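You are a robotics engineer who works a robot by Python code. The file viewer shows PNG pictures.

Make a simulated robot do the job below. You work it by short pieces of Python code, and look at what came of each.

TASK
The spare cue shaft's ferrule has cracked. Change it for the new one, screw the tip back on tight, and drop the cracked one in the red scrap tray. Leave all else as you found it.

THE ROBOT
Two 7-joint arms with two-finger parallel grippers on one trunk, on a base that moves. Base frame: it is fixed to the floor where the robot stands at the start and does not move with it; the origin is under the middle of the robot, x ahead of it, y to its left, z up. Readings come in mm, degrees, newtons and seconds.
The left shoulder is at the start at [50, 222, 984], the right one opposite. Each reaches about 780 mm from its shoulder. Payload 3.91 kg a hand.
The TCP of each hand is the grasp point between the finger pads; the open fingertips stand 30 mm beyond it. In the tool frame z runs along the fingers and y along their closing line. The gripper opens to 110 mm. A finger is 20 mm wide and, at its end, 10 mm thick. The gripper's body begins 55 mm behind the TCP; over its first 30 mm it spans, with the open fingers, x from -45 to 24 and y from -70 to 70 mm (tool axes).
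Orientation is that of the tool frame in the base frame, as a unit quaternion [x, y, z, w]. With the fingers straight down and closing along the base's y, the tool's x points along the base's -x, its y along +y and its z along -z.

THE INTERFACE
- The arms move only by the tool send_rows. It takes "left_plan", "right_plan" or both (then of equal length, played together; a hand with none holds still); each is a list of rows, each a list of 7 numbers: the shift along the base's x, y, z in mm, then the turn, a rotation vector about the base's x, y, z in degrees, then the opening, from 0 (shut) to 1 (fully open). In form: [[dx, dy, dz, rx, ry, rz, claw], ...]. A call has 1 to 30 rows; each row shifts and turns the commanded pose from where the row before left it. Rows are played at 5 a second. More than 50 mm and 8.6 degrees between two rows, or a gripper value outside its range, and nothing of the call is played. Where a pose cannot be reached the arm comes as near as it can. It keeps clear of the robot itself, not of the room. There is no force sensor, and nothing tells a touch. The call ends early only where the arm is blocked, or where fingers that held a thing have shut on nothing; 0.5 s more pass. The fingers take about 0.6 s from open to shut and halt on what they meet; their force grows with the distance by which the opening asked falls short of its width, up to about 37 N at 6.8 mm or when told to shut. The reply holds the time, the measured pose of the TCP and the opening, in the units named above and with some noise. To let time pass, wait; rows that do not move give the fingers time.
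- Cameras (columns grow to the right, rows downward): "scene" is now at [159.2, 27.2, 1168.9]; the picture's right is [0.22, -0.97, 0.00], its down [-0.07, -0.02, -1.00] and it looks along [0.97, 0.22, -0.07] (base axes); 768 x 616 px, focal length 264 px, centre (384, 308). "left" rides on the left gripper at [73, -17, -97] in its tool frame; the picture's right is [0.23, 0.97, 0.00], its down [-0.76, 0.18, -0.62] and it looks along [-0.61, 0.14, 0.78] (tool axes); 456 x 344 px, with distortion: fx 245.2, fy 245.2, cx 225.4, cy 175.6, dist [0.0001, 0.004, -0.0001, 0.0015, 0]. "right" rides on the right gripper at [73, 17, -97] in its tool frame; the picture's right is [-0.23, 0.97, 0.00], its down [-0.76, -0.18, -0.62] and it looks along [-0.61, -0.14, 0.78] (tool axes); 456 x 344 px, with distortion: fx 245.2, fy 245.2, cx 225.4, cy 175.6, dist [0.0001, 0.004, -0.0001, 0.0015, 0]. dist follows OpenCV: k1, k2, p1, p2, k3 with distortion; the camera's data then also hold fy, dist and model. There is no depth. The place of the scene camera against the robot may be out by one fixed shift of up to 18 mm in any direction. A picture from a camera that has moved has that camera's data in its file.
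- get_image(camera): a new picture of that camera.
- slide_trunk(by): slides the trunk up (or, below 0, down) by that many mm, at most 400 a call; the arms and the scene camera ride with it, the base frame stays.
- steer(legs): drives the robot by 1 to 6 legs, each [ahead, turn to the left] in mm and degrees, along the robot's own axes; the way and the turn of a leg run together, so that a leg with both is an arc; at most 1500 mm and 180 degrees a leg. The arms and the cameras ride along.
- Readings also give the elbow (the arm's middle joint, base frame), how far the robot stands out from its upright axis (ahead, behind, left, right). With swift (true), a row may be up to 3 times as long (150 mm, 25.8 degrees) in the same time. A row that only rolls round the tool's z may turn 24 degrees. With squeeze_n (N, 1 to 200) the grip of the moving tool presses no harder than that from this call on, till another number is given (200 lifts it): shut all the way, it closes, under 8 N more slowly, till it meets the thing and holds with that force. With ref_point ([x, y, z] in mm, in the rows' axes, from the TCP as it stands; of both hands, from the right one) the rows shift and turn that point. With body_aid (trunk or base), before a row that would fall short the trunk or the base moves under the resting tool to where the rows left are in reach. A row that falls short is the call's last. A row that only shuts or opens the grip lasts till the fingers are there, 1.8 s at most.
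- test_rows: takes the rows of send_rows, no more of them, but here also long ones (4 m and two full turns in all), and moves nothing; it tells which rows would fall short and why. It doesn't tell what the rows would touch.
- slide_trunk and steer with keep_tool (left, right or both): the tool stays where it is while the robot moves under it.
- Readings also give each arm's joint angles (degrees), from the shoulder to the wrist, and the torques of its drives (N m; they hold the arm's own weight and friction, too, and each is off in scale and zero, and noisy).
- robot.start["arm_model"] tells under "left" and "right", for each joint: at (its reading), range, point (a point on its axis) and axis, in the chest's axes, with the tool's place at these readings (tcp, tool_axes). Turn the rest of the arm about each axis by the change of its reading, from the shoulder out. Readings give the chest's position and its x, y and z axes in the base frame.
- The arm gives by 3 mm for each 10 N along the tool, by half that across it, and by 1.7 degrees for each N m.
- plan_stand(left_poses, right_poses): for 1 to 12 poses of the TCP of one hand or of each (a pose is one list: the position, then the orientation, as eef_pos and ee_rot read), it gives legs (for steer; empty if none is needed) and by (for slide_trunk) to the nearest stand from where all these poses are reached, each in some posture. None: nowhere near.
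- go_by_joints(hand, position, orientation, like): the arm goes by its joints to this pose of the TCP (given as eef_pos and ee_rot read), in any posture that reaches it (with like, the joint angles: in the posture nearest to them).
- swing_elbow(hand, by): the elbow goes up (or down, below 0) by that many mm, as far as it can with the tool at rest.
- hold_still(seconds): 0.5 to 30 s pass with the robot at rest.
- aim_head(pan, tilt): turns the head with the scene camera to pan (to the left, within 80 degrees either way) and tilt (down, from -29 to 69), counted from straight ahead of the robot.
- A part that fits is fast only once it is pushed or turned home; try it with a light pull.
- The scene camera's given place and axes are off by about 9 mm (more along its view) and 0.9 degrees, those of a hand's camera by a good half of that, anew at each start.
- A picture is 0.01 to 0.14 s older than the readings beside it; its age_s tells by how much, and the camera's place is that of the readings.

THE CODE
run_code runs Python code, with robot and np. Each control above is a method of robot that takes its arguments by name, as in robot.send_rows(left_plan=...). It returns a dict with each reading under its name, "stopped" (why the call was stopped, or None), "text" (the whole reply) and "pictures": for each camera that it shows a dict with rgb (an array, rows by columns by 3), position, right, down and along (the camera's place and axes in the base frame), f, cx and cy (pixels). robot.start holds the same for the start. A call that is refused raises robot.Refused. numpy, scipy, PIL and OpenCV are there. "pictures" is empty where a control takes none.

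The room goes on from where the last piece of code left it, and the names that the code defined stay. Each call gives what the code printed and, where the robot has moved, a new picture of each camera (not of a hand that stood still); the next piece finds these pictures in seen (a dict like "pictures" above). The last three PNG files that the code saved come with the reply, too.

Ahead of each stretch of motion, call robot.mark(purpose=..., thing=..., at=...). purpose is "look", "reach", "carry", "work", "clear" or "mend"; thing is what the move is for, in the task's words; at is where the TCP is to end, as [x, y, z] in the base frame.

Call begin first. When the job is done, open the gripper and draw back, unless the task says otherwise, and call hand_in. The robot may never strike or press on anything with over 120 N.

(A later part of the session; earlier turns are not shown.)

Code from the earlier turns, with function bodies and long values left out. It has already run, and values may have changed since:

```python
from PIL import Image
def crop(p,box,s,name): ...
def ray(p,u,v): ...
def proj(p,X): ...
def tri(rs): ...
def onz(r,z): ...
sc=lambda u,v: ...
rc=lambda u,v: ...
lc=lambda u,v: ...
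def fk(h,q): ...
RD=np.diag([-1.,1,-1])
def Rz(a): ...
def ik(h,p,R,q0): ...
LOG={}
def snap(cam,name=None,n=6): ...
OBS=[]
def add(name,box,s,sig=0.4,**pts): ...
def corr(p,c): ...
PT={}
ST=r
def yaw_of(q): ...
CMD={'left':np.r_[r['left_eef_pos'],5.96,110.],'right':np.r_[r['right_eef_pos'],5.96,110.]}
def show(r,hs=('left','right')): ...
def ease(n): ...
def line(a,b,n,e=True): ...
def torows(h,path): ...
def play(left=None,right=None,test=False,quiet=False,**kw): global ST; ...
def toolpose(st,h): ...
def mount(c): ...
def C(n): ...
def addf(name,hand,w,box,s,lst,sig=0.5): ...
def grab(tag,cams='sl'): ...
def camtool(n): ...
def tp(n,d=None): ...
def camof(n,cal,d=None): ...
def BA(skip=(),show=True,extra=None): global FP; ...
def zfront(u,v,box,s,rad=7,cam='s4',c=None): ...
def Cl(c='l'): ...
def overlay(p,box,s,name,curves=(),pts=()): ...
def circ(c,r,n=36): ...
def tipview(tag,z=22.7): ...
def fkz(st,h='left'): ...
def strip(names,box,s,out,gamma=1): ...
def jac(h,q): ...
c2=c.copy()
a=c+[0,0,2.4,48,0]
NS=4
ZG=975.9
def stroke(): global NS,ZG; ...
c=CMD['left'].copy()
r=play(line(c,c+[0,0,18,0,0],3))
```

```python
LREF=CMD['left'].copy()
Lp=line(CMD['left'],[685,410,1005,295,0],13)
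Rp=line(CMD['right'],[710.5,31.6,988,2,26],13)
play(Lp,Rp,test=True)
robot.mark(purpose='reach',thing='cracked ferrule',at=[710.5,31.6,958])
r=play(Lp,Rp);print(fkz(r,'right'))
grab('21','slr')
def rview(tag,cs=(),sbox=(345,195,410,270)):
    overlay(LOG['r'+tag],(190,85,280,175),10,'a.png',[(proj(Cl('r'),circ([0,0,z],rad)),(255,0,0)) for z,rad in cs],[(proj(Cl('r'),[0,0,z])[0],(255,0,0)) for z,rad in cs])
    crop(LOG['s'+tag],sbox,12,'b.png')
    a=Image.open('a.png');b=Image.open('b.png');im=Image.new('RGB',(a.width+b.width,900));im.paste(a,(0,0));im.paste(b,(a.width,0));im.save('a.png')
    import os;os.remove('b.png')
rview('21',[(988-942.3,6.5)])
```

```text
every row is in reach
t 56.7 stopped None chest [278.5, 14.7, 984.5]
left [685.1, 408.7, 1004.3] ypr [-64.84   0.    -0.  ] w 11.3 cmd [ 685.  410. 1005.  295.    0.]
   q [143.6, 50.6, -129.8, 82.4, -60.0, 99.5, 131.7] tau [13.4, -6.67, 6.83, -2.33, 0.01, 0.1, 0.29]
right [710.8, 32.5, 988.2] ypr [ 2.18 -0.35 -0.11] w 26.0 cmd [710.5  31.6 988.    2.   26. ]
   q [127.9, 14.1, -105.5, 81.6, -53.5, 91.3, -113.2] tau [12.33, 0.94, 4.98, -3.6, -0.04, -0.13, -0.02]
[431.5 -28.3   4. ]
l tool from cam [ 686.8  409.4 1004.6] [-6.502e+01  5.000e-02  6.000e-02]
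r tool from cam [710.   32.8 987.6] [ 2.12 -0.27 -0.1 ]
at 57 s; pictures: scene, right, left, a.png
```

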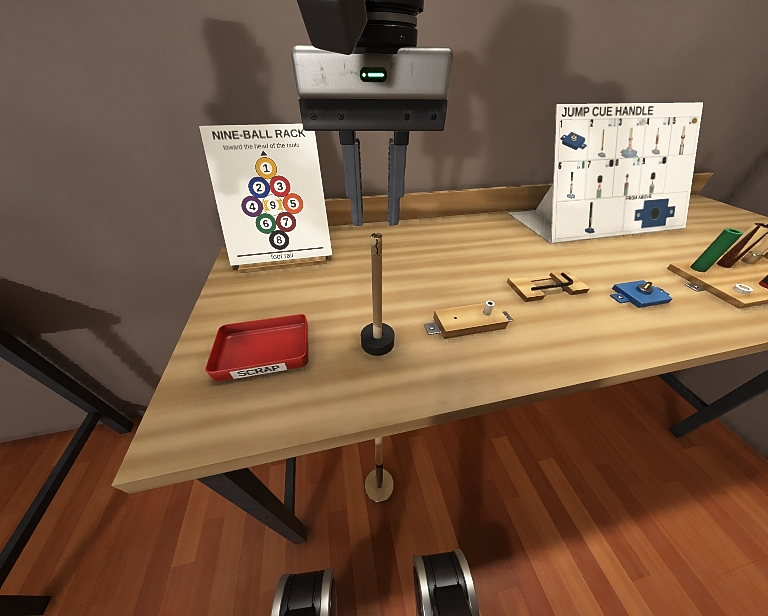

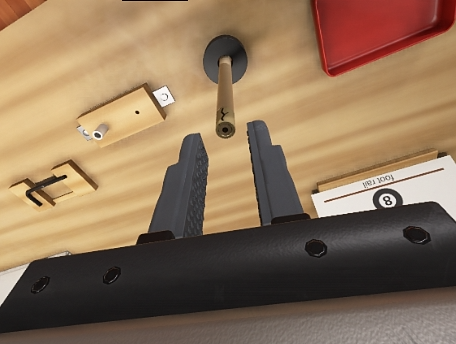

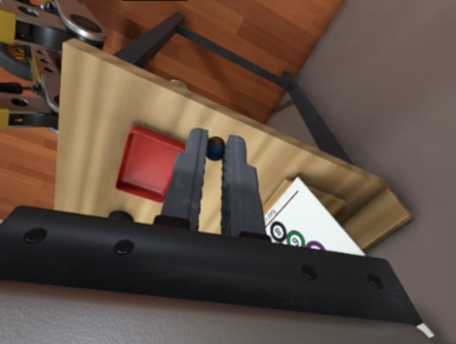

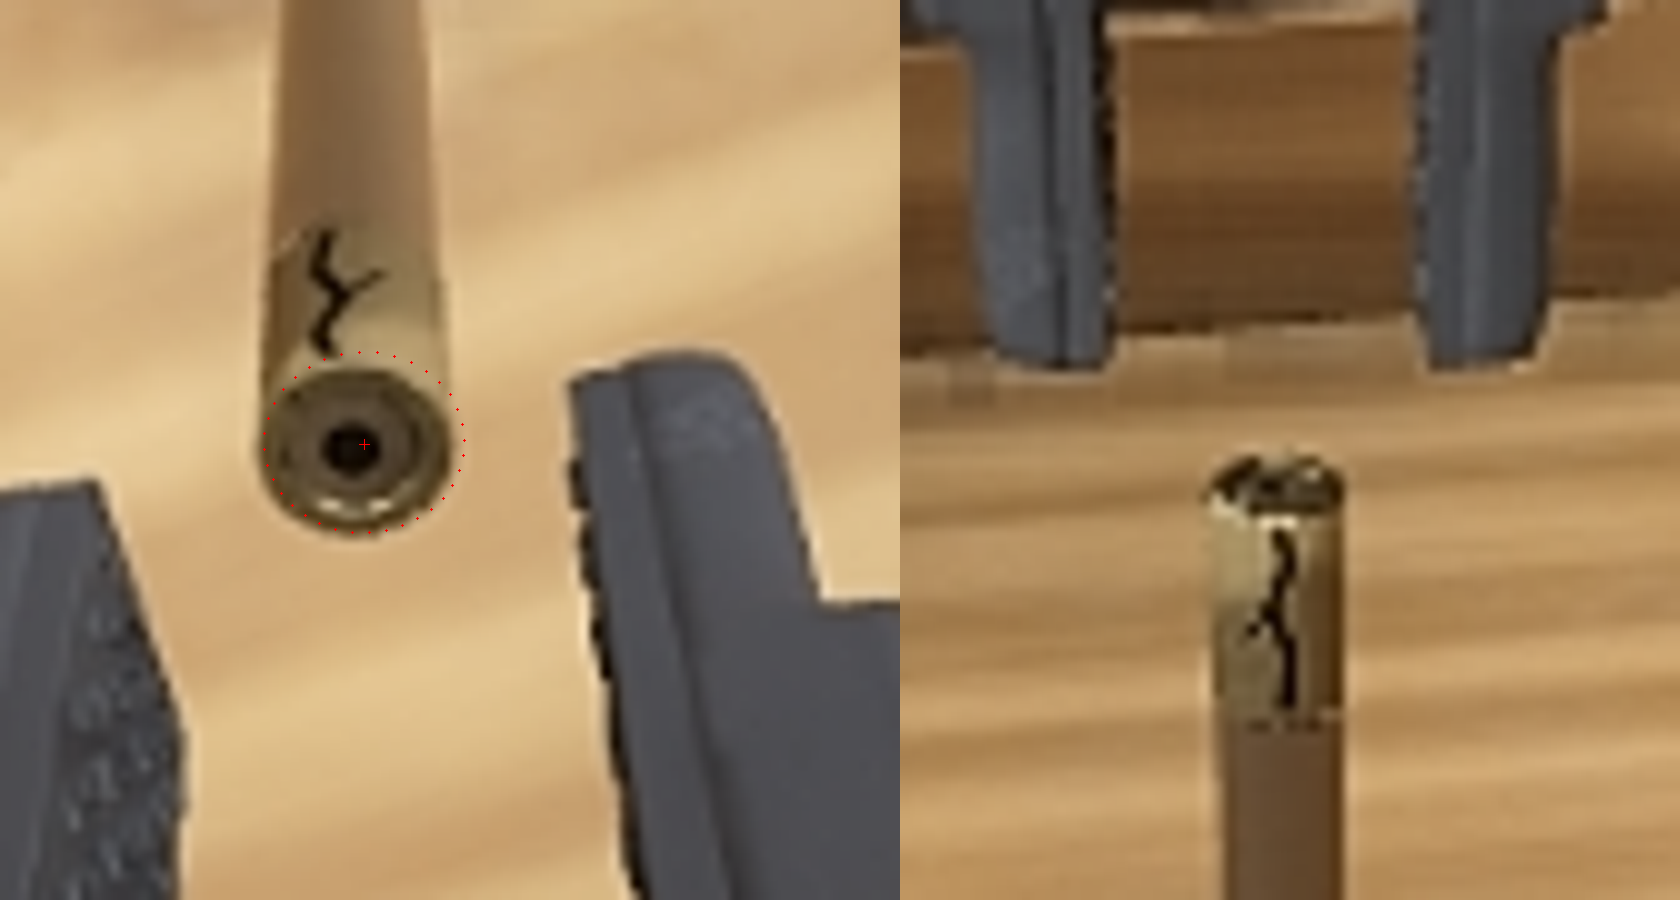

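```python
robot.mark(purpose='reach',thing='cracked ferrule',at=[710.7,30.9,958])
r=play(line(CMD['right'],[710.7,30.9,958,2,22],4));print(fkz(r,'right'))
grab('22','sr')
rview('22',[(958-942.3,6.5)]);Image.open('a.png').save('c.png')
c=CMD['right'].copy();c[4]=0
```

```text
Traceback (most recent call last):
  File "code31", line 3, in <module>
    r=play(line(CMD['right'],[710.7,30.9,958,2,22],4));print(fkz(r,'right'))
  File "code11", line 29, in play
    r=robot.send_rows(**a,**kw)
Refused: row 1 steps farther than a row can; nothing moved
at 57 s; pictures: scene
```

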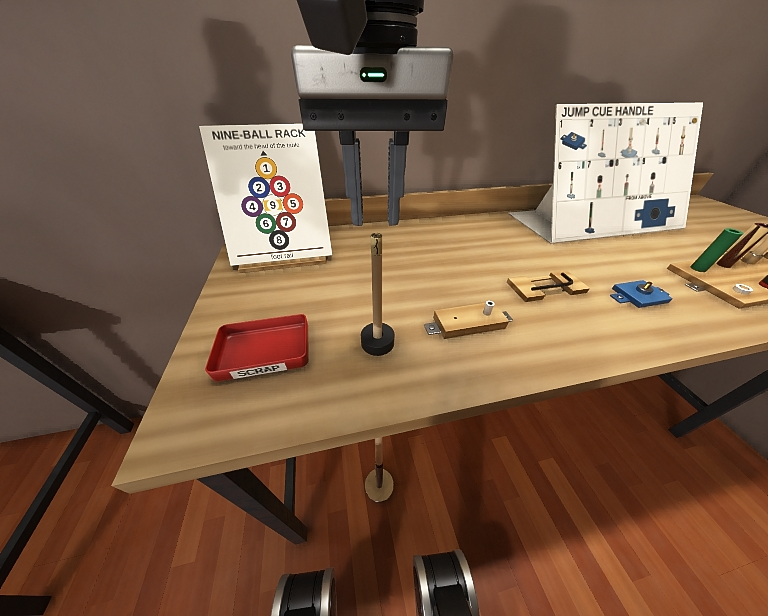

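```python
_play=play
def play(*,left=None,right=None,**kw): return _play(left,right,**kw)
print(CMD)
robot.mark(purpose='reach',thing='cracked ferrule',at=[710.7,30.9,958])
r=play(right=line(CMD['right'],[710.7,30.9,958,2,22],4));print(fkz(r,'right'))
grab('22','sr')
rview('22',[(958-942.3,6.5)])
```

```text
{'left': array([ 685.,  410., 1005.,  295.,    0.]), 'right': array([710.5,  31.6, 988. ,   2. ,  26. ])}
t 57.9 stopped None chest [278.5, 14.8, 984.5]
right [709.6, 32.3, 957.4] ypr [ 2.18 -0.35 -0.11] w 22.9 cmd [710.7  30.9 958.    2.   22. ]
   q [125.4, 15.0, -106.6, 85.2, -55.9, 87.6, -111.6] tau [12.54, -0.11, 5.23, -3.83, -0.01, -0.05, 0.01]
[432.3 -28.6 -26.1]
r tool from cam [711.9  32.  958.2] [ 2.11 -0.29 -0.14]
at 58 s; pictures: scene, right, a.png
```

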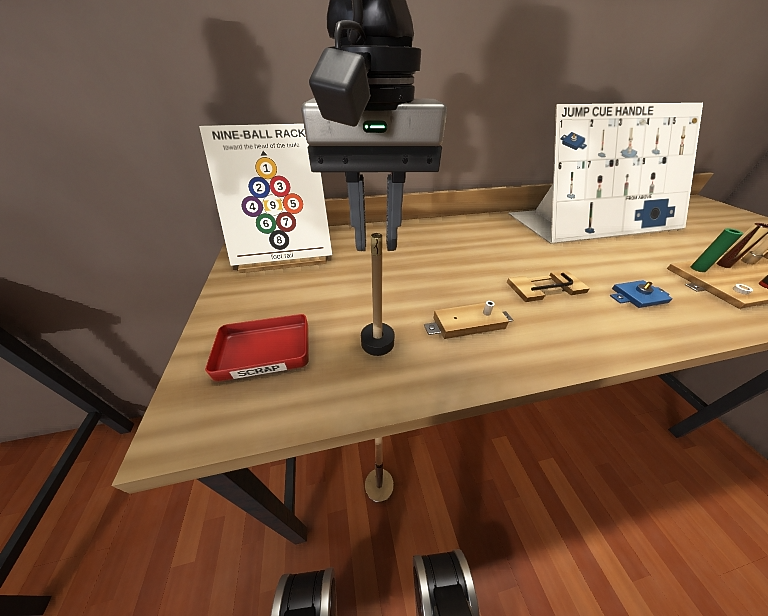

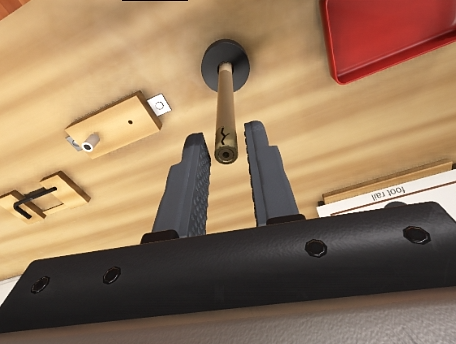

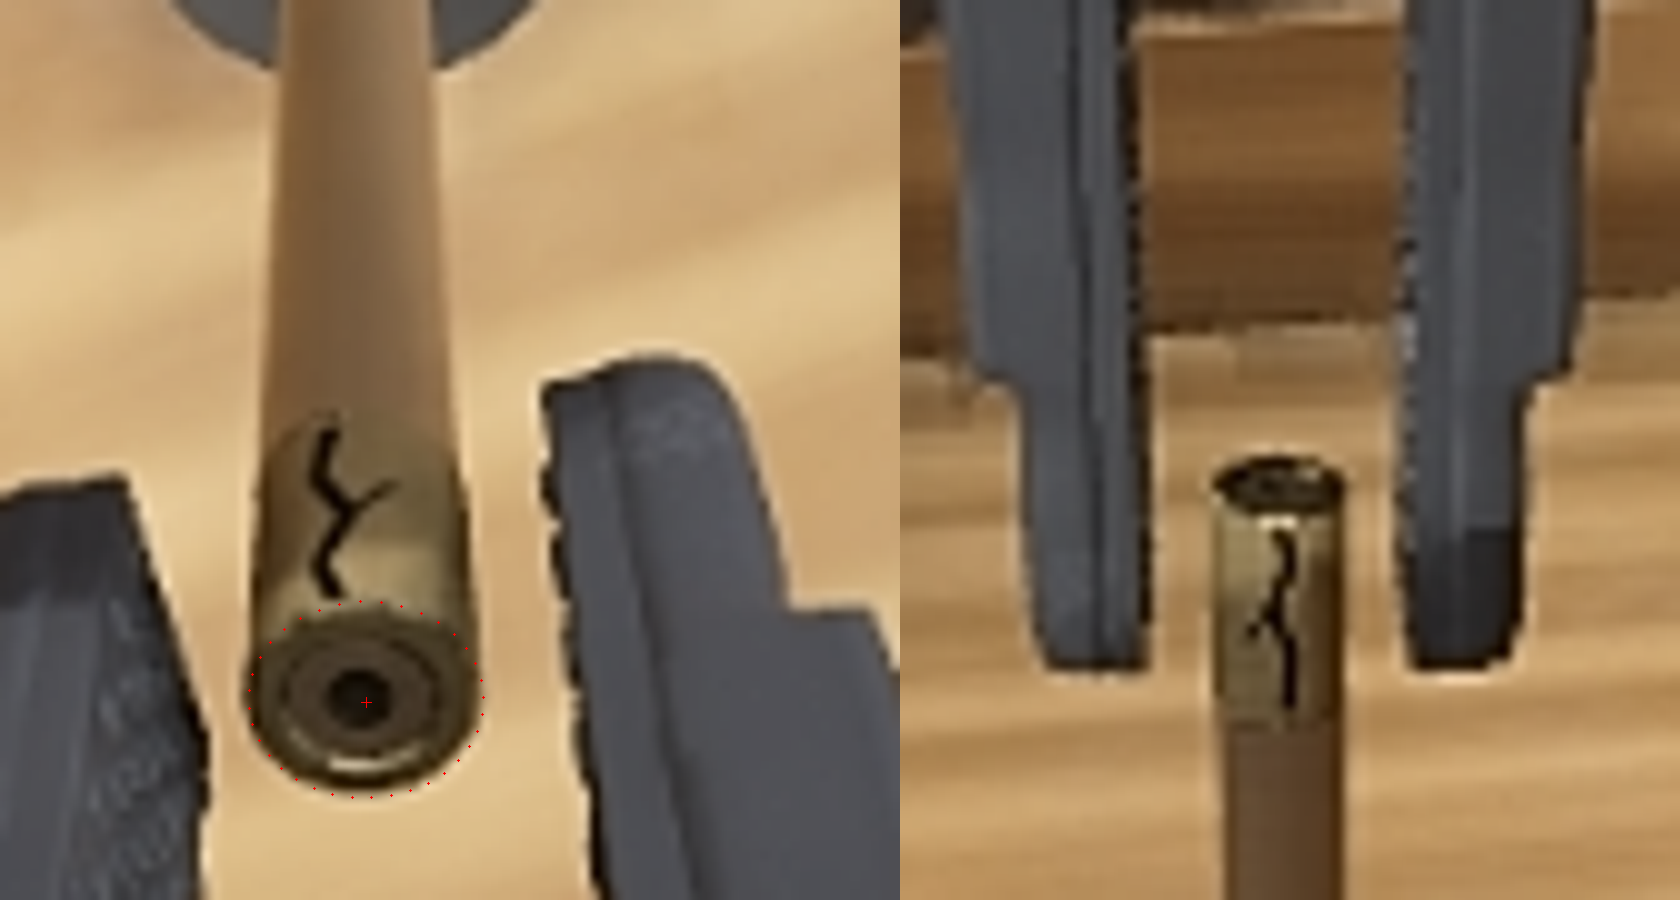

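```python
robot.mark(purpose='work',thing='cracked ferrule',at=[710.7,30.9,988])
c=CMD['right'].copy();c[4]=0
r=play(right=[c]);print(fkz(r,'right'));grab('23','sr')
z0=fkz(r,'right')[2]
r=play(right=line(c,c+[0,0,7,0,0],3));print(fkz(r,'right'));grab('24','sr')
tag='24'
if fkz(r,'right')[2]-z0>3.5:
    r=play(right=line(CMD['right'],c+[0,0,30,0,0],4));print(fkz(r,'right'));grab('25','sr');tag='25'
rview('23',[(958-942.3,6.5)]);Image.open('a.png').save('c.png')
rview(tag,[(958-942.3,6.5)])
```

```text
t 58.5 stopped None chest [278.5, 14.8, 984.5]
right [709.5, 32.2, 957.4] ypr [ 2.18 -0.35 -0.11] w 11.9 cmd [710.7  30.9 958.    2.    0. ]
   q [125.4, 15.0, -106.6, 85.2, -55.9, 87.6, -111.6] tau [12.85, 0.43, 5.1, -3.58, 0.04, -0.11, -0.05]
[432.3 -28.6 -26.1]
r tool from cam [711.8  31.9 958.2] [ 2.11 -0.28 -0.16]
t 59.4 stopped None chest [278.5, 14.8, 984.5]
right [711.5, 31.8, 964.9] ypr [ 2.18 -0.35 -0.11] w 11.9 cmd [710.7  30.9 965.    2.    0. ]
   q [125.9, 14.9, -106.1, 84.4, -55.4, 88.7, -112.0] tau [12.98, -0.04, 5.3, -3.84, 0.05, 0.05, -0.05]
[431.8 -28.9 -18.5]
r tool from cam [710.8  31.6 965.7] [ 2.14 -0.21 -0.08]
t 60.7 stopped None chest [278.6, 14.8, 984.8]
right [711.1, 31.3, 986.7] ypr [ 2.18 -0.35 -0.11] w 11.9 cmd [710.7  30.9 988.    2.    0. ]
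   q [128.0, 14.1, -105.8, 81.4, -53.4, 91.1, -113.6] tau [12.4, -0.23, 5.0, -4.09, 0.01, 0.08, -0.07]
[432.9 -28.9   4. ]
r tool from cam [710.6  31.5 987.4] [ 2.11 -0.21 -0.03]
at 61 s; pictures: scene, right, c.png, a.png
```

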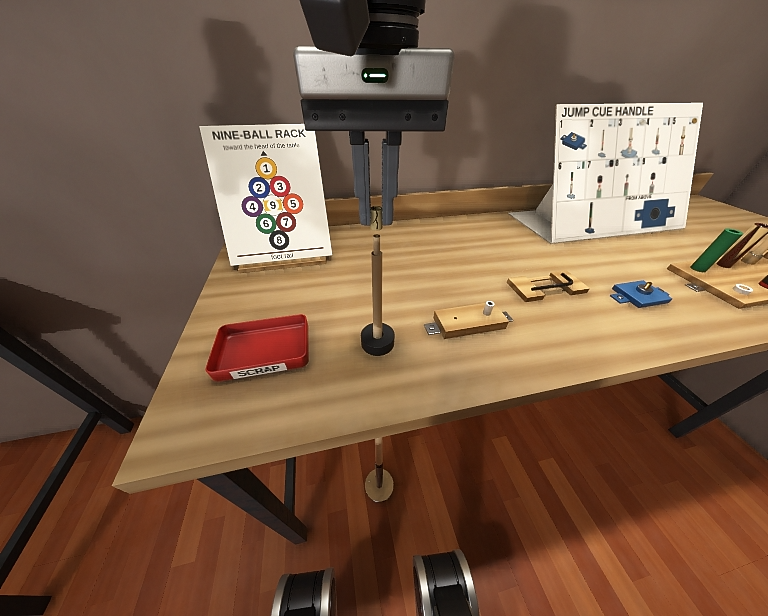

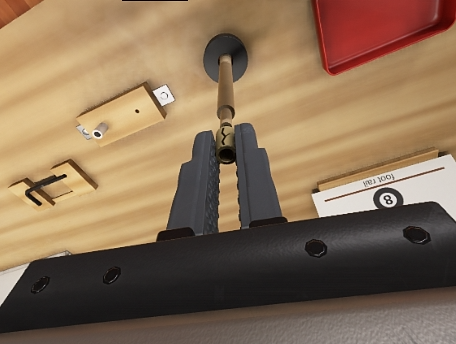

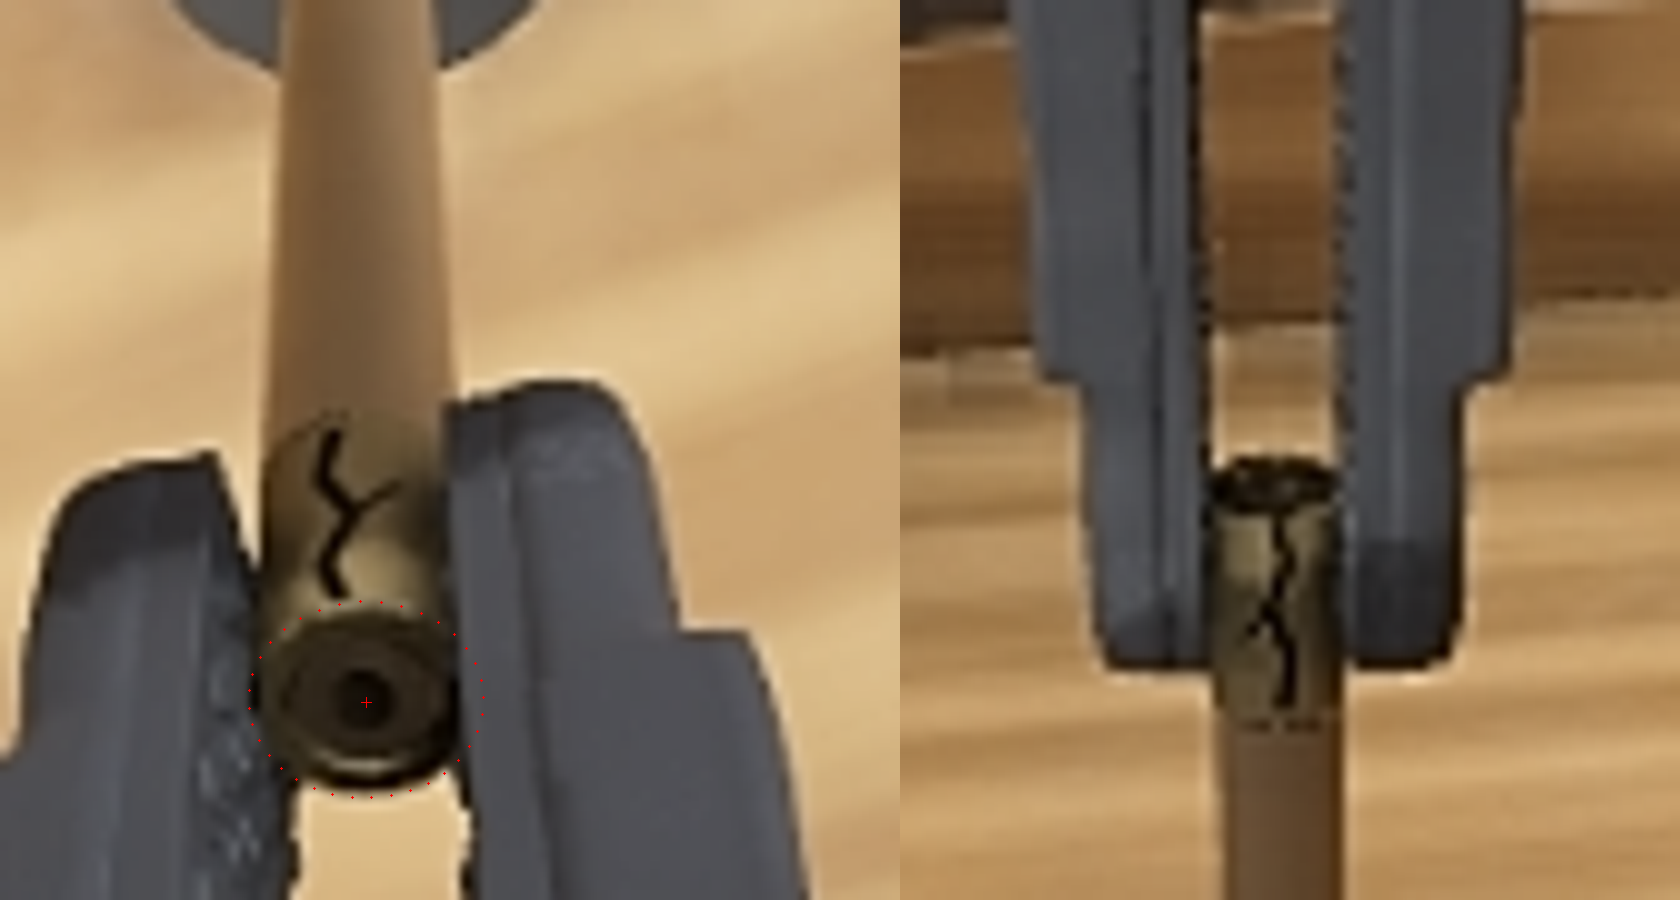

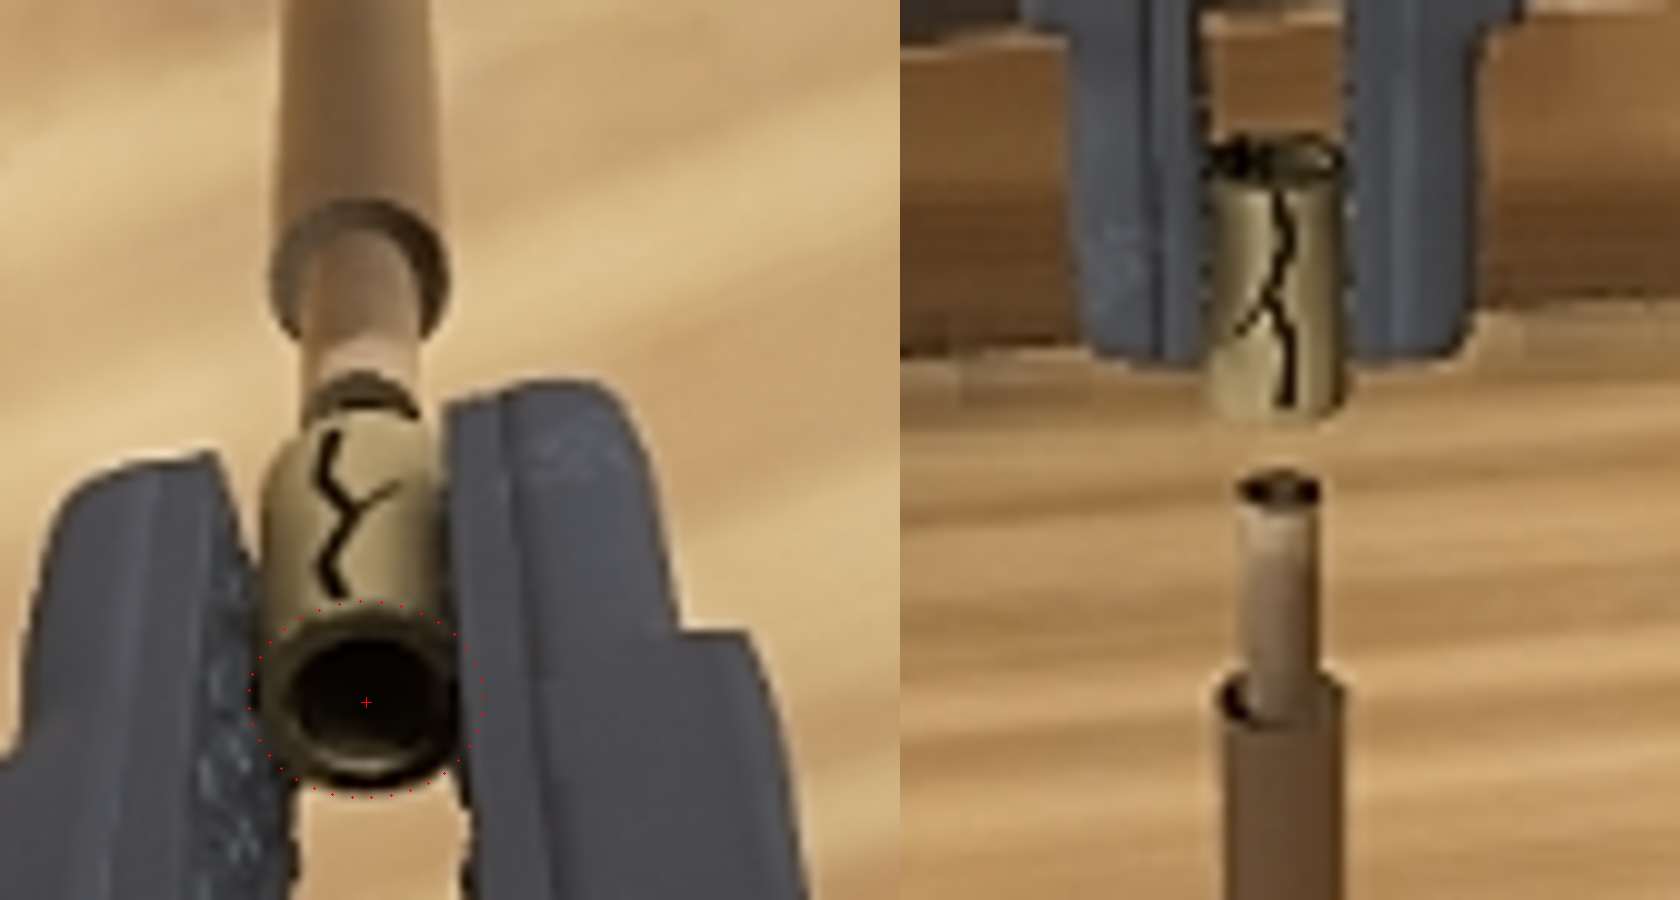

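```python
RREF=CMD['right'].copy()
print([onz(ray(C('s25'),*uv),780) for uv in [(206,372),(309,357),(305,314),(219,325)]])
def bez(pts,n):
    pts=[np.array(p,float) for p in pts]
    def ev(t):
        q=pts
        while len(q)>1:q=[a+(b-a)*t for a,b in zip(q,q[1:])]
        return q[0]
    T=np.linspace(0,1,200);X=np.array([ev(t) for t in T]);L=np.r_[0,np.cumsum(np.linalg.norm(np.diff(X[:,:3],axis=0),axis=1))]
    return [ev(np.interp(s*L[-1],L,T)) for s in ease(n)[1:]]
def sim(h,path,q=None):
    q=np.array(ST[h+'_joint angles']) if q is None else q;ch=np.array([278.3,14.9,984.4]);a=6.06
    for w in path:
        q,e=ik(h,Rz(-a)@(w[:3]-ch),Rz(w[3]-a)@RD,q)
        pts=fk(h,q)[2]@Rz(a).T+ch
        seg=np.vstack([np.linspace(pts[3],pts[4],10),np.linspace(pts[4],pts[5],20)])
        print(w.round(0),q,e,'elbow',pts[3].round(0),'to shaft top',np.linalg.norm(seg-[710.5,31.6,942],axis=1).min().round(0))
    return q
p1=bez([CMD['right'],[700,200,1000,2,0],[699,198,808,2,0]],11)
print(ST['right_elbow']);q=sim('right',p1)
play(right=p1,test=True)
```

```text
[array([636.8, 258.1, 780. ]), array([662.4, 126.7, 780. ]), array([749.3, 151.6, 780. ]), array([723. , 280.6, 780. ])]
[592.1, -231.2, 1160.2]
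[710.  47. 989.   2.   0.] [ 128.   11. -105.   79.  -53.   91. -113.] 0.0 elbow [ 590. -213. 1162.] to shaft top 240.0
[708.  69. 988.   2.   0.] [ 127.    7. -105.   75.  -52.   91. -112.] 0.0 elbow [ 593. -192. 1159.] to shaft top 236.0
[707.  96. 984.   2.   0.] [ 126.    3. -105.   71.  -52.   91. -112.] 0.0 elbow [ 594. -171. 1155.] to shaft top 232.0
[705. 124. 974.   2.   0.] [ 125.   -3. -105.   66.  -52.   91. -111.] 0.0 elbow [ 592. -140. 1150.] to shaft top 226.0
[703. 150. 956.   2.   0.] [ 122.   -8. -106.   62.  -53.   89. -111.] 0.0 elbow [ 594. -114. 1134.] to shaft top 206.0
[701. 171. 931.   2.   0.] [ 120.  -11. -107.   59.  -54.   87. -110.] 0.0 elbow [ 595.  -99. 1124.] to shaft top 193.0
[700. 185. 902.   2.   0.] [ 117.  -14. -108.   58.  -55.   85. -110.] 0.0 elbow [ 596.  -84. 1108.] to shaft top 174.0
[700. 193. 873.   2.   0.] [ 114.  -15. -110.   58.  -56.   82. -109.] 0.0 elbow [ 601.  -79. 1093.] to shaft top 151.0
[699. 196. 847.   2.   0.] [ 111.  -16. -111.   58.  -57.   79. -108.] 0.0 elbow [ 604.  -73. 1078.] to shaft top 133.0
[699. 198. 824.   2.   0.] [ 109.  -17. -113.   59.  -59.   77. -108.] 0.0 elbow [ 605.  -69. 1068.] to shaft top 119.0
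[699. 198. 808.   2.   0.] [ 108.  -17. -114.   59.  -60.   75. -107.] 0.0 elbow [ 607.  -69. 1063.] to shaft top 111.0
every row is in reach
at 61 s; pictures: scene
```

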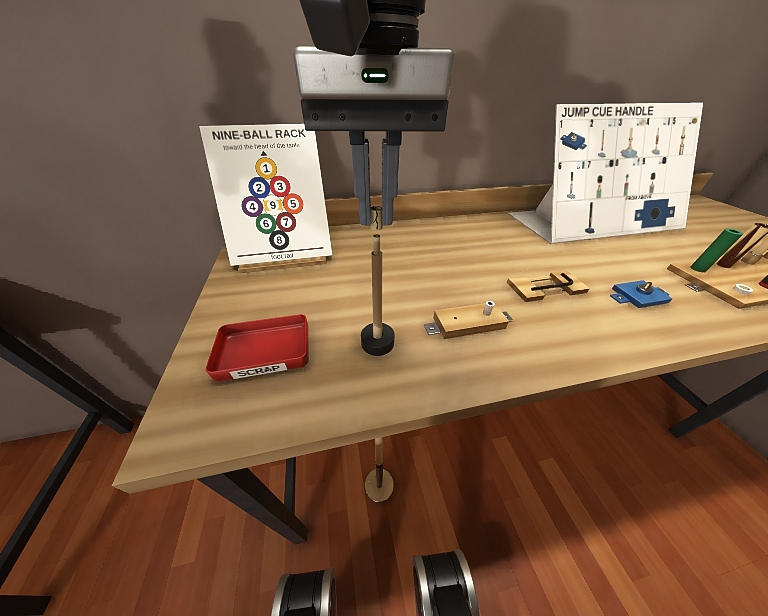

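```python
p1=bez([CMD['right'],[697,197,1000,2,0],[695,195,808,2,0]],11)
robot.mark(purpose='carry',thing='cracked ferrule',at=[695,195,808])
r=play(right=p1);print(r['right_elbow'])
grab('26','sr')
crop(LOG['s26'],(180,200,420,400),5,'a.png')
```

```text
t 63.4 stopped None chest [278.5, 14.8, 984.8]
right [695.1, 196.8, 807.1] ypr [ 2.18 -0.35 -0.11] w 11.9 cmd [695. 195. 808.   2.   0.]
   q [108.0, -16.5, -113.9, 60.9, -60.1, 74.8, -106.4] tau [13.86, 2.16, 4.58, -3.11, 0.04, -0.06, -0.01]
[609.9, -70.2, 1062.8]
r tool from cam [695.3 195.7 807.3] [ 2.15 -0.23 -0.13]
at 63 s; pictures: scene, right, a.png
```

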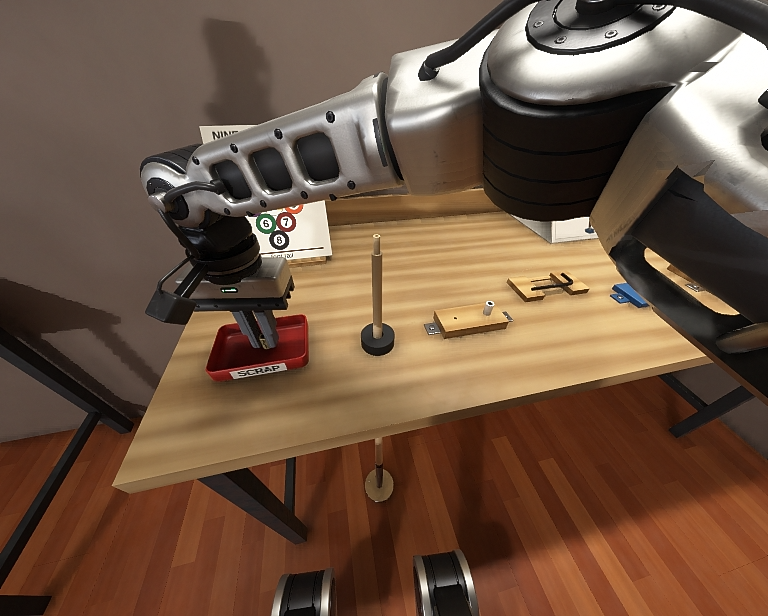

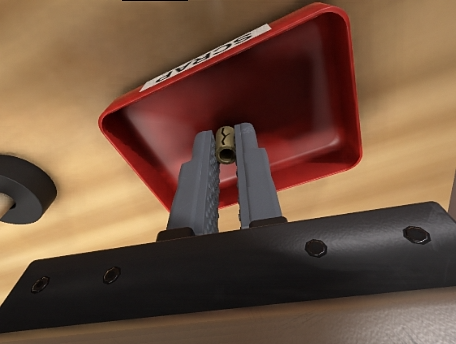

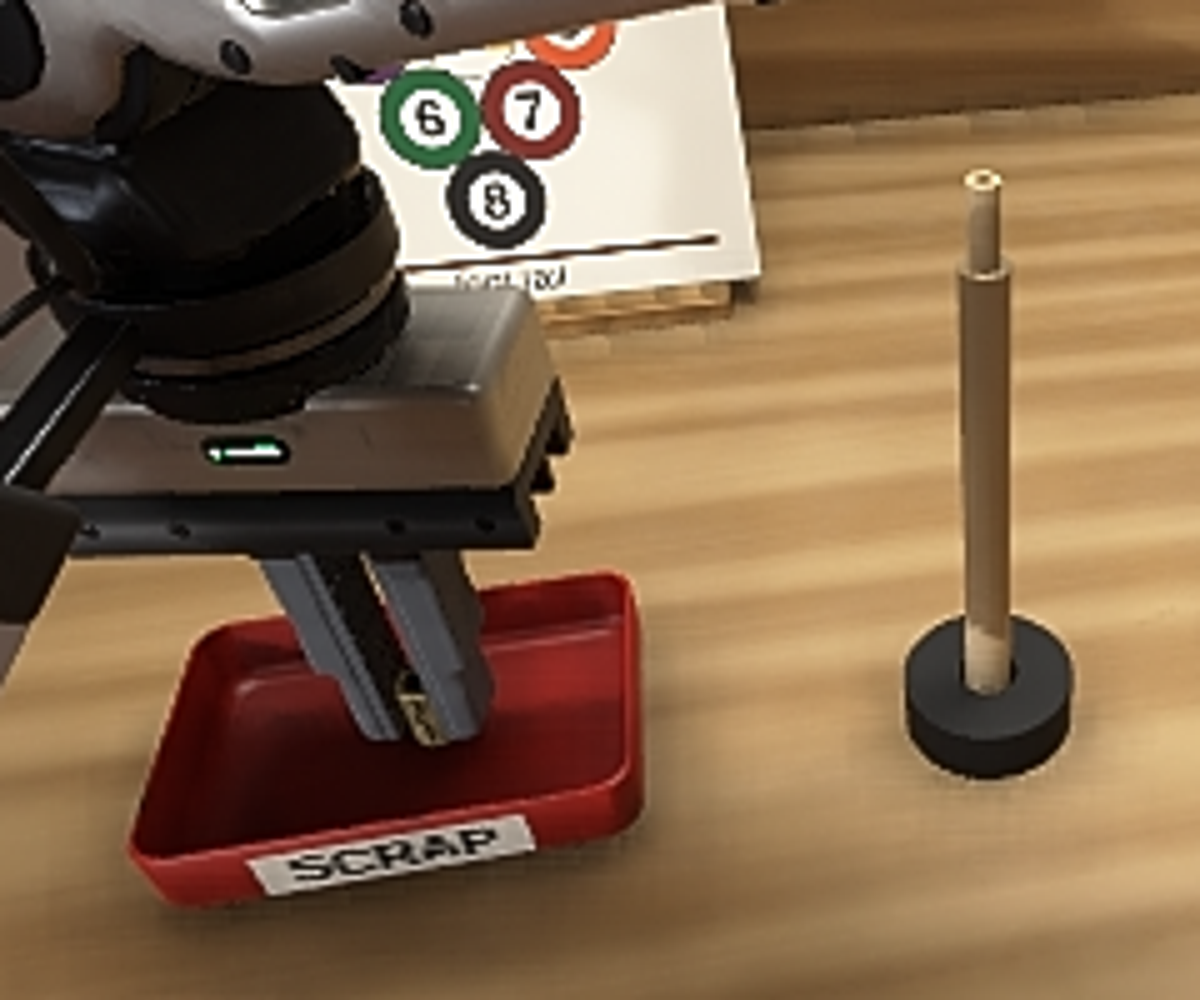

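```python
def chain(segs,n):
    X=[]
    for pts in segs:
        pts=[np.array(p,float) for p in pts]
        for t in np.linspace(0,1,100):
            q=pts
            while len(q)>1:q=[a+(b-a)*t for a,b in zip(q,q[1:])]
            X.append(q[0])
    X=np.array(X);L=np.r_[0,np.cumsum(np.linalg.norm(np.diff(X[:,:3],axis=0),axis=1)+1e-9)]
    return [np.array([np.interp(s*L[-1],L,X[:,k]) for k in range(5)]) for s in ease(n)[1:]]
robot.mark(purpose='clear',thing='cracked ferrule',at=[695,195,808])
c=CMD['right'].copy();c[4]=28
r=play(right=[c]);grab('27','sr')
mid=[728,31,1002,2,28]
p2=chain([[c,[696,197,1002,2,28],mid],[mid,[762.4,-152.4,1002,2,28],[762.4,-152.4,842,2,28]]],18)
robot.mark(purpose='reach',thing='new ferrule',at=[762.4,-152,812])
r=play(right=p2);print(fkz(r,'right'))
grab('28','sr')
rview('28',[(842-795.9,6.5)],(465,255,530,330))
crop(LOG['s28'],(190,300,330,390),7,'c.png')
```

```text
t 63.9 stopped None chest [278.5, 14.8, 984.8]
right [695.1, 196.8, 807.2] ypr [ 2.18 -0.35 -0.11] w 27.6 cmd [695. 195. 808.   2.  28.]
   q [108.1, -16.5, -113.9, 61.0, -60.1, 74.8, -106.4] tau [13.56, 1.66, 4.52, -3.09, 0.05, -0.01, -0.07]
r tool from cam [695.3 195.7 807.3] [ 2.14 -0.23 -0.12]
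t 67.9 stopped None chest [278.5, 14.8, 984.6]
right [762.9, -151.7, 841.8] ypr [2.06 0.12 0.11] w 27.6 cmd [ 762.4 -152.4  842.     2.    28. ]
   q [117.0, 43.2, -118.2, 97.0, -71.5, 79.3, -128.8] tau [12.86, -2.57, 6.22, -2.31, -0.02, 0.02, 0.0]
[ 465.  -217.4 -142. ]
r tool from cam [ 764.  -154.1  842.7] [ 2.15 -0.01 -0.01]
at 68 s; pictures: scene, right, a.png, c.png
```

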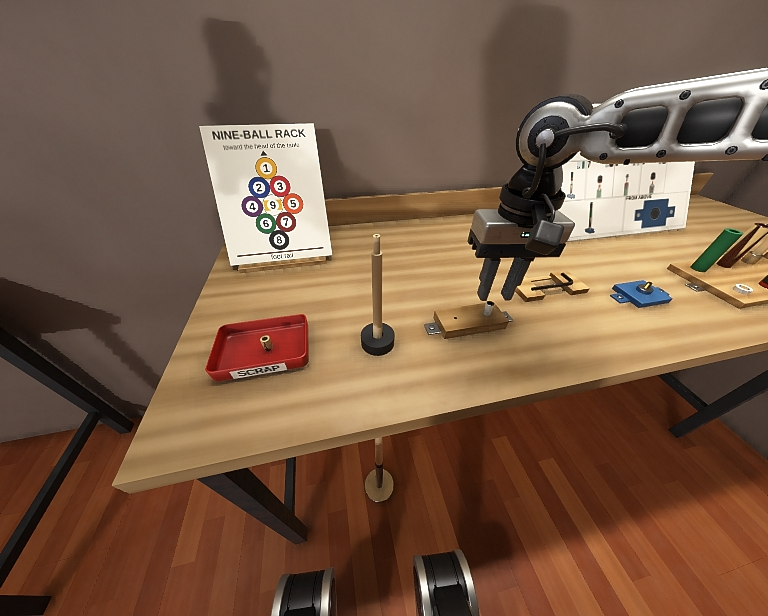

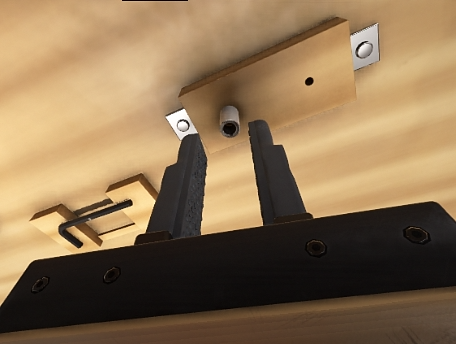

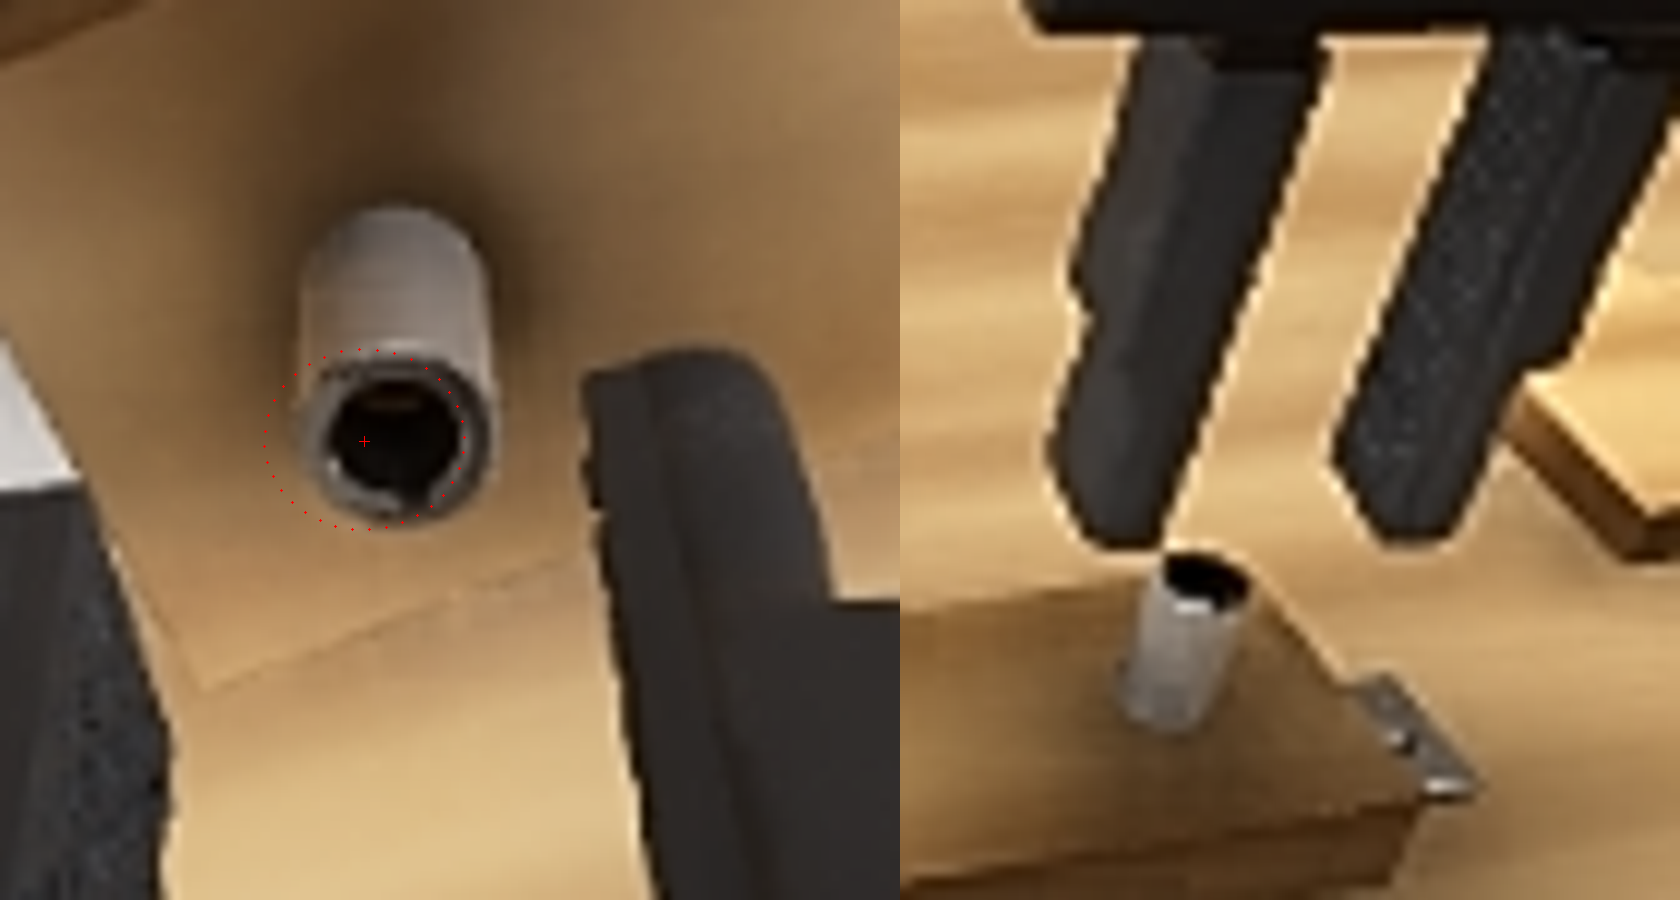

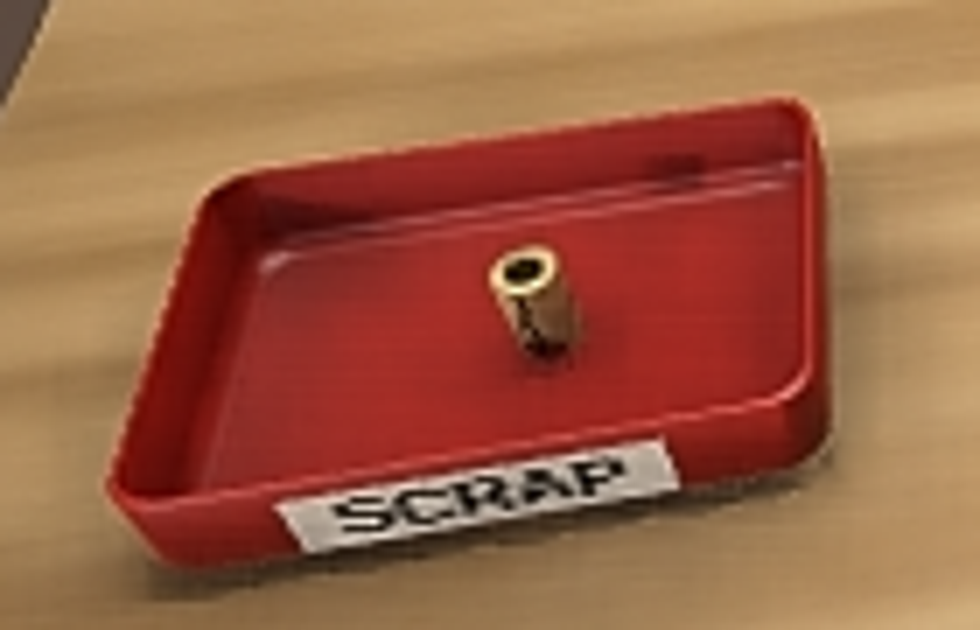

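```python
def darkc(n,u,v,rad,ch=None):
    f=LOG[n]['f32'].mean(2)
    for it in range(4):
        y,x=np.mgrid[int(v-rad-2):int(v+rad+3),int(u-rad-2):int(u+rad+3)]
        m=np.clip(rad+.5-np.hypot(x-u,y-v),0,1);g=f[y,x];hi=np.percentile(g[m>0.5],70);lo=g[m>.5].min()
        w=np.clip((0.7*hi+0.3*lo)-g,0,None)*m
        u,v=(w*x).sum()/w.sum(),(w*y).sum()/w.sum()
    return u,v
for n,rad in (('r21',4),('r22',4.5),('r25',4),('r28',7)):
    u,v=proj(C(n),PT['hole'])[0];d=darkc(n,u,v,rad);print(n,'hole',np.round([u,v],1),np.round(d,1));OBS.append((n,'hole',d[0],d[1],.25))
    if n!='r28':
        u,v=proj(C(n),PT['new'])[0];d=darkc(n,u,v,rad);print(n,'new',np.round([u,v],1),np.round(d,1));OBS.append((n,'new',d[0],d[1],.25))
add('r28',(190,85),10,sig=.25,new=(395,437));add('r21',(190,85),10,sig=.25,top=(353,450));add('r22',(190,85),10,sig=.25,top=(360,701))
add('s26',(180,200),5,top=(983,179))
addf('r21','r',26.0,(190,85),10,[(1,1,567,378),(1,-1,98,478),(-1,-1,188,735)],.3)
addf('r22','r',22.9,(190,85),10,[(1,1,540,383),(1,-1,125,473),(-1,-1,212,733)],.3)
BA(extra=lambda cal,pt:[(pt['top']-pt['tip']-[0,0,-8.4])/.3])
t,R=tp('r28');print('new in tool',R.T@(PT['new']-t));t,R=tp('r21');print('old in tool',R.T@(PT['top']-t));t,R=tp('r22');print('old in tool',R.T@(PT['top']-t))
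```

```text
r21 hole [136.9 111.3] [136.8 112. ]
r21 new [ 97.  134.4] [ 97.2 134.9]
r22 hole [130.4 119.7] [129.8 121.7]
r22 new [ 87.4 144.7] [ 86.9 146.8]
r25 hole [137.4 111.1] [136.7 110.9]
r25 new [ 97.5 134.2] [ 96.9 134. ]
r28 hole [306.9  78.7] [308.8  80.9]
cost 77.1 n 245 finger [ 9.5  29.26  0.76] odo [ 2.73  0.29 -0.01]
s [-1.96 -2.21 13.67 -0.51  1.02  0.29] [0.73 0.83 0.54 0.1  0.11 0.05]
l [ 6.26 -2.07 -6.71 -0.26  0.02 -0.02] [0.35 0.53 0.67 0.14 0.12 0.11]
r [-1.13  0.28 -0.77 -0.    0.3  -0.05] [0.28 0.49 0.66 0.12 0.1  0.09]
l0 [ 483.9  281.5 1061.7] [ 0.08 -0.03  0.07] d [ 0.35  0.43  0.44  0.01 -0.03  0.08]
l3 [ 710.    88.3 1019.9] [-37.96  -0.04   0.21] d [-0.15  0.55 -0.53 -0.01 -0.   -0.02]
l4 [712.2  31.  994.6] [-45.95   0.17  -0.12] d [-0.56 -0.77 -0.31 -0.01  0.07 -0.01]
r0 [ 438.2 -141.  1111.3] [-0.02 -0.05 -0.01] d [-0.02  0.6   0.07  0.03 -0.04  0.02]
r2 [ 727.6  -79.  1111.8] [ 5.98 -0.01 -0.02] d [-0.67  0.33  0.38 -0.07  0.03 -0.01]
r21 [709.9  32.7 987.8] [ 2.1  -0.23 -0.12] d [-0.16 -0.13  0.26 -0.02  0.03 -0.03]
r22 [710.6  32.2 957.6] [ 2.09 -0.25 -0.03] d [-1.32  0.24 -0.64  0.1   0.04 -0.02]
r25 [711.2  31.5 987.2] [ 2.15 -0.28 -0.05] d [ 0.54  0.05 -0.13 -0.02 -0.08  0.04]
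r28 [ 763.1 -153.7  841.4] [ 2.14  0.03 -0.02] d [-0.87  0.37 -1.28 -0.01  0.04 -0.01]
r3 [ 730.2 -206.  1029.8] [ 5.98 -0.02 -0.05] d [-0.69  0.    0.69 -0.05 -0.04 -0.05]
col [710.3  31.9 776.3] [0.5 0.4 1.2]
hole [750.1 -96.2 775.2] [0.5 0.5 1.1]
new [ 762.7 -151.6  797. ] [0.6 0.5 1.1]
tc [513.6 302.1 759.6] [1.1 1.1 1.8]
tip [710.6  31.6 951.2] [0.4 0.3 0.8]
top [710.5  31.7 942.6] [0.4 0.3 0.8]
  res ('s0', 'tip') [0.69 1.03]
  res ('r0', 'bBL') [ 0.43 -0.89]
  res ('s0', 'tc') [ 2.63 -1.11]
new in tool [ 0.36937689  2.12869296 44.39576646]
old in tool [-0.39216755 -0.89704189 45.25124563]
old in tool [ 0.16025413 -0.45560322 14.98966268]
at 68 s; pictures: none, as the robot has not moved
```

```python
robot.mark(purpose='reach',thing='new ferrule',at=[762.7,-151.6,812])
r=play(right=line(CMD['right'],[761.9,-150.1,812.6,2,22],4));print(fkz(r,'right'))
grab('29','sr')
rview('29',[(15,6.5)],(455,265,520,340))
strip(['r22','r29'],(196,118,256,170),14,'b.png',0.8)
```

```text
t 69.1 stopped None chest [278.6, 14.8, 984.6]
right [763.6, -150.2, 811.1] ypr [ 2.06  0.11 -0.  ] w 21.5 cmd [ 761.9 -150.1  812.6    2.    22. ]
   q [113.7, 42.9, -119.1, 97.7, -74.1, 75.9, -127.6] tau [12.49, -2.59, 5.98, -2.25, 0.02, -0.06, -0.1]
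[ 464.8 -214.7 -171.5]
r tool from cam [ 764.1 -150.4  812.5] [2.17 0.08 0.06]
at 69 s; pictures: scene, right, a.png, b.png
```

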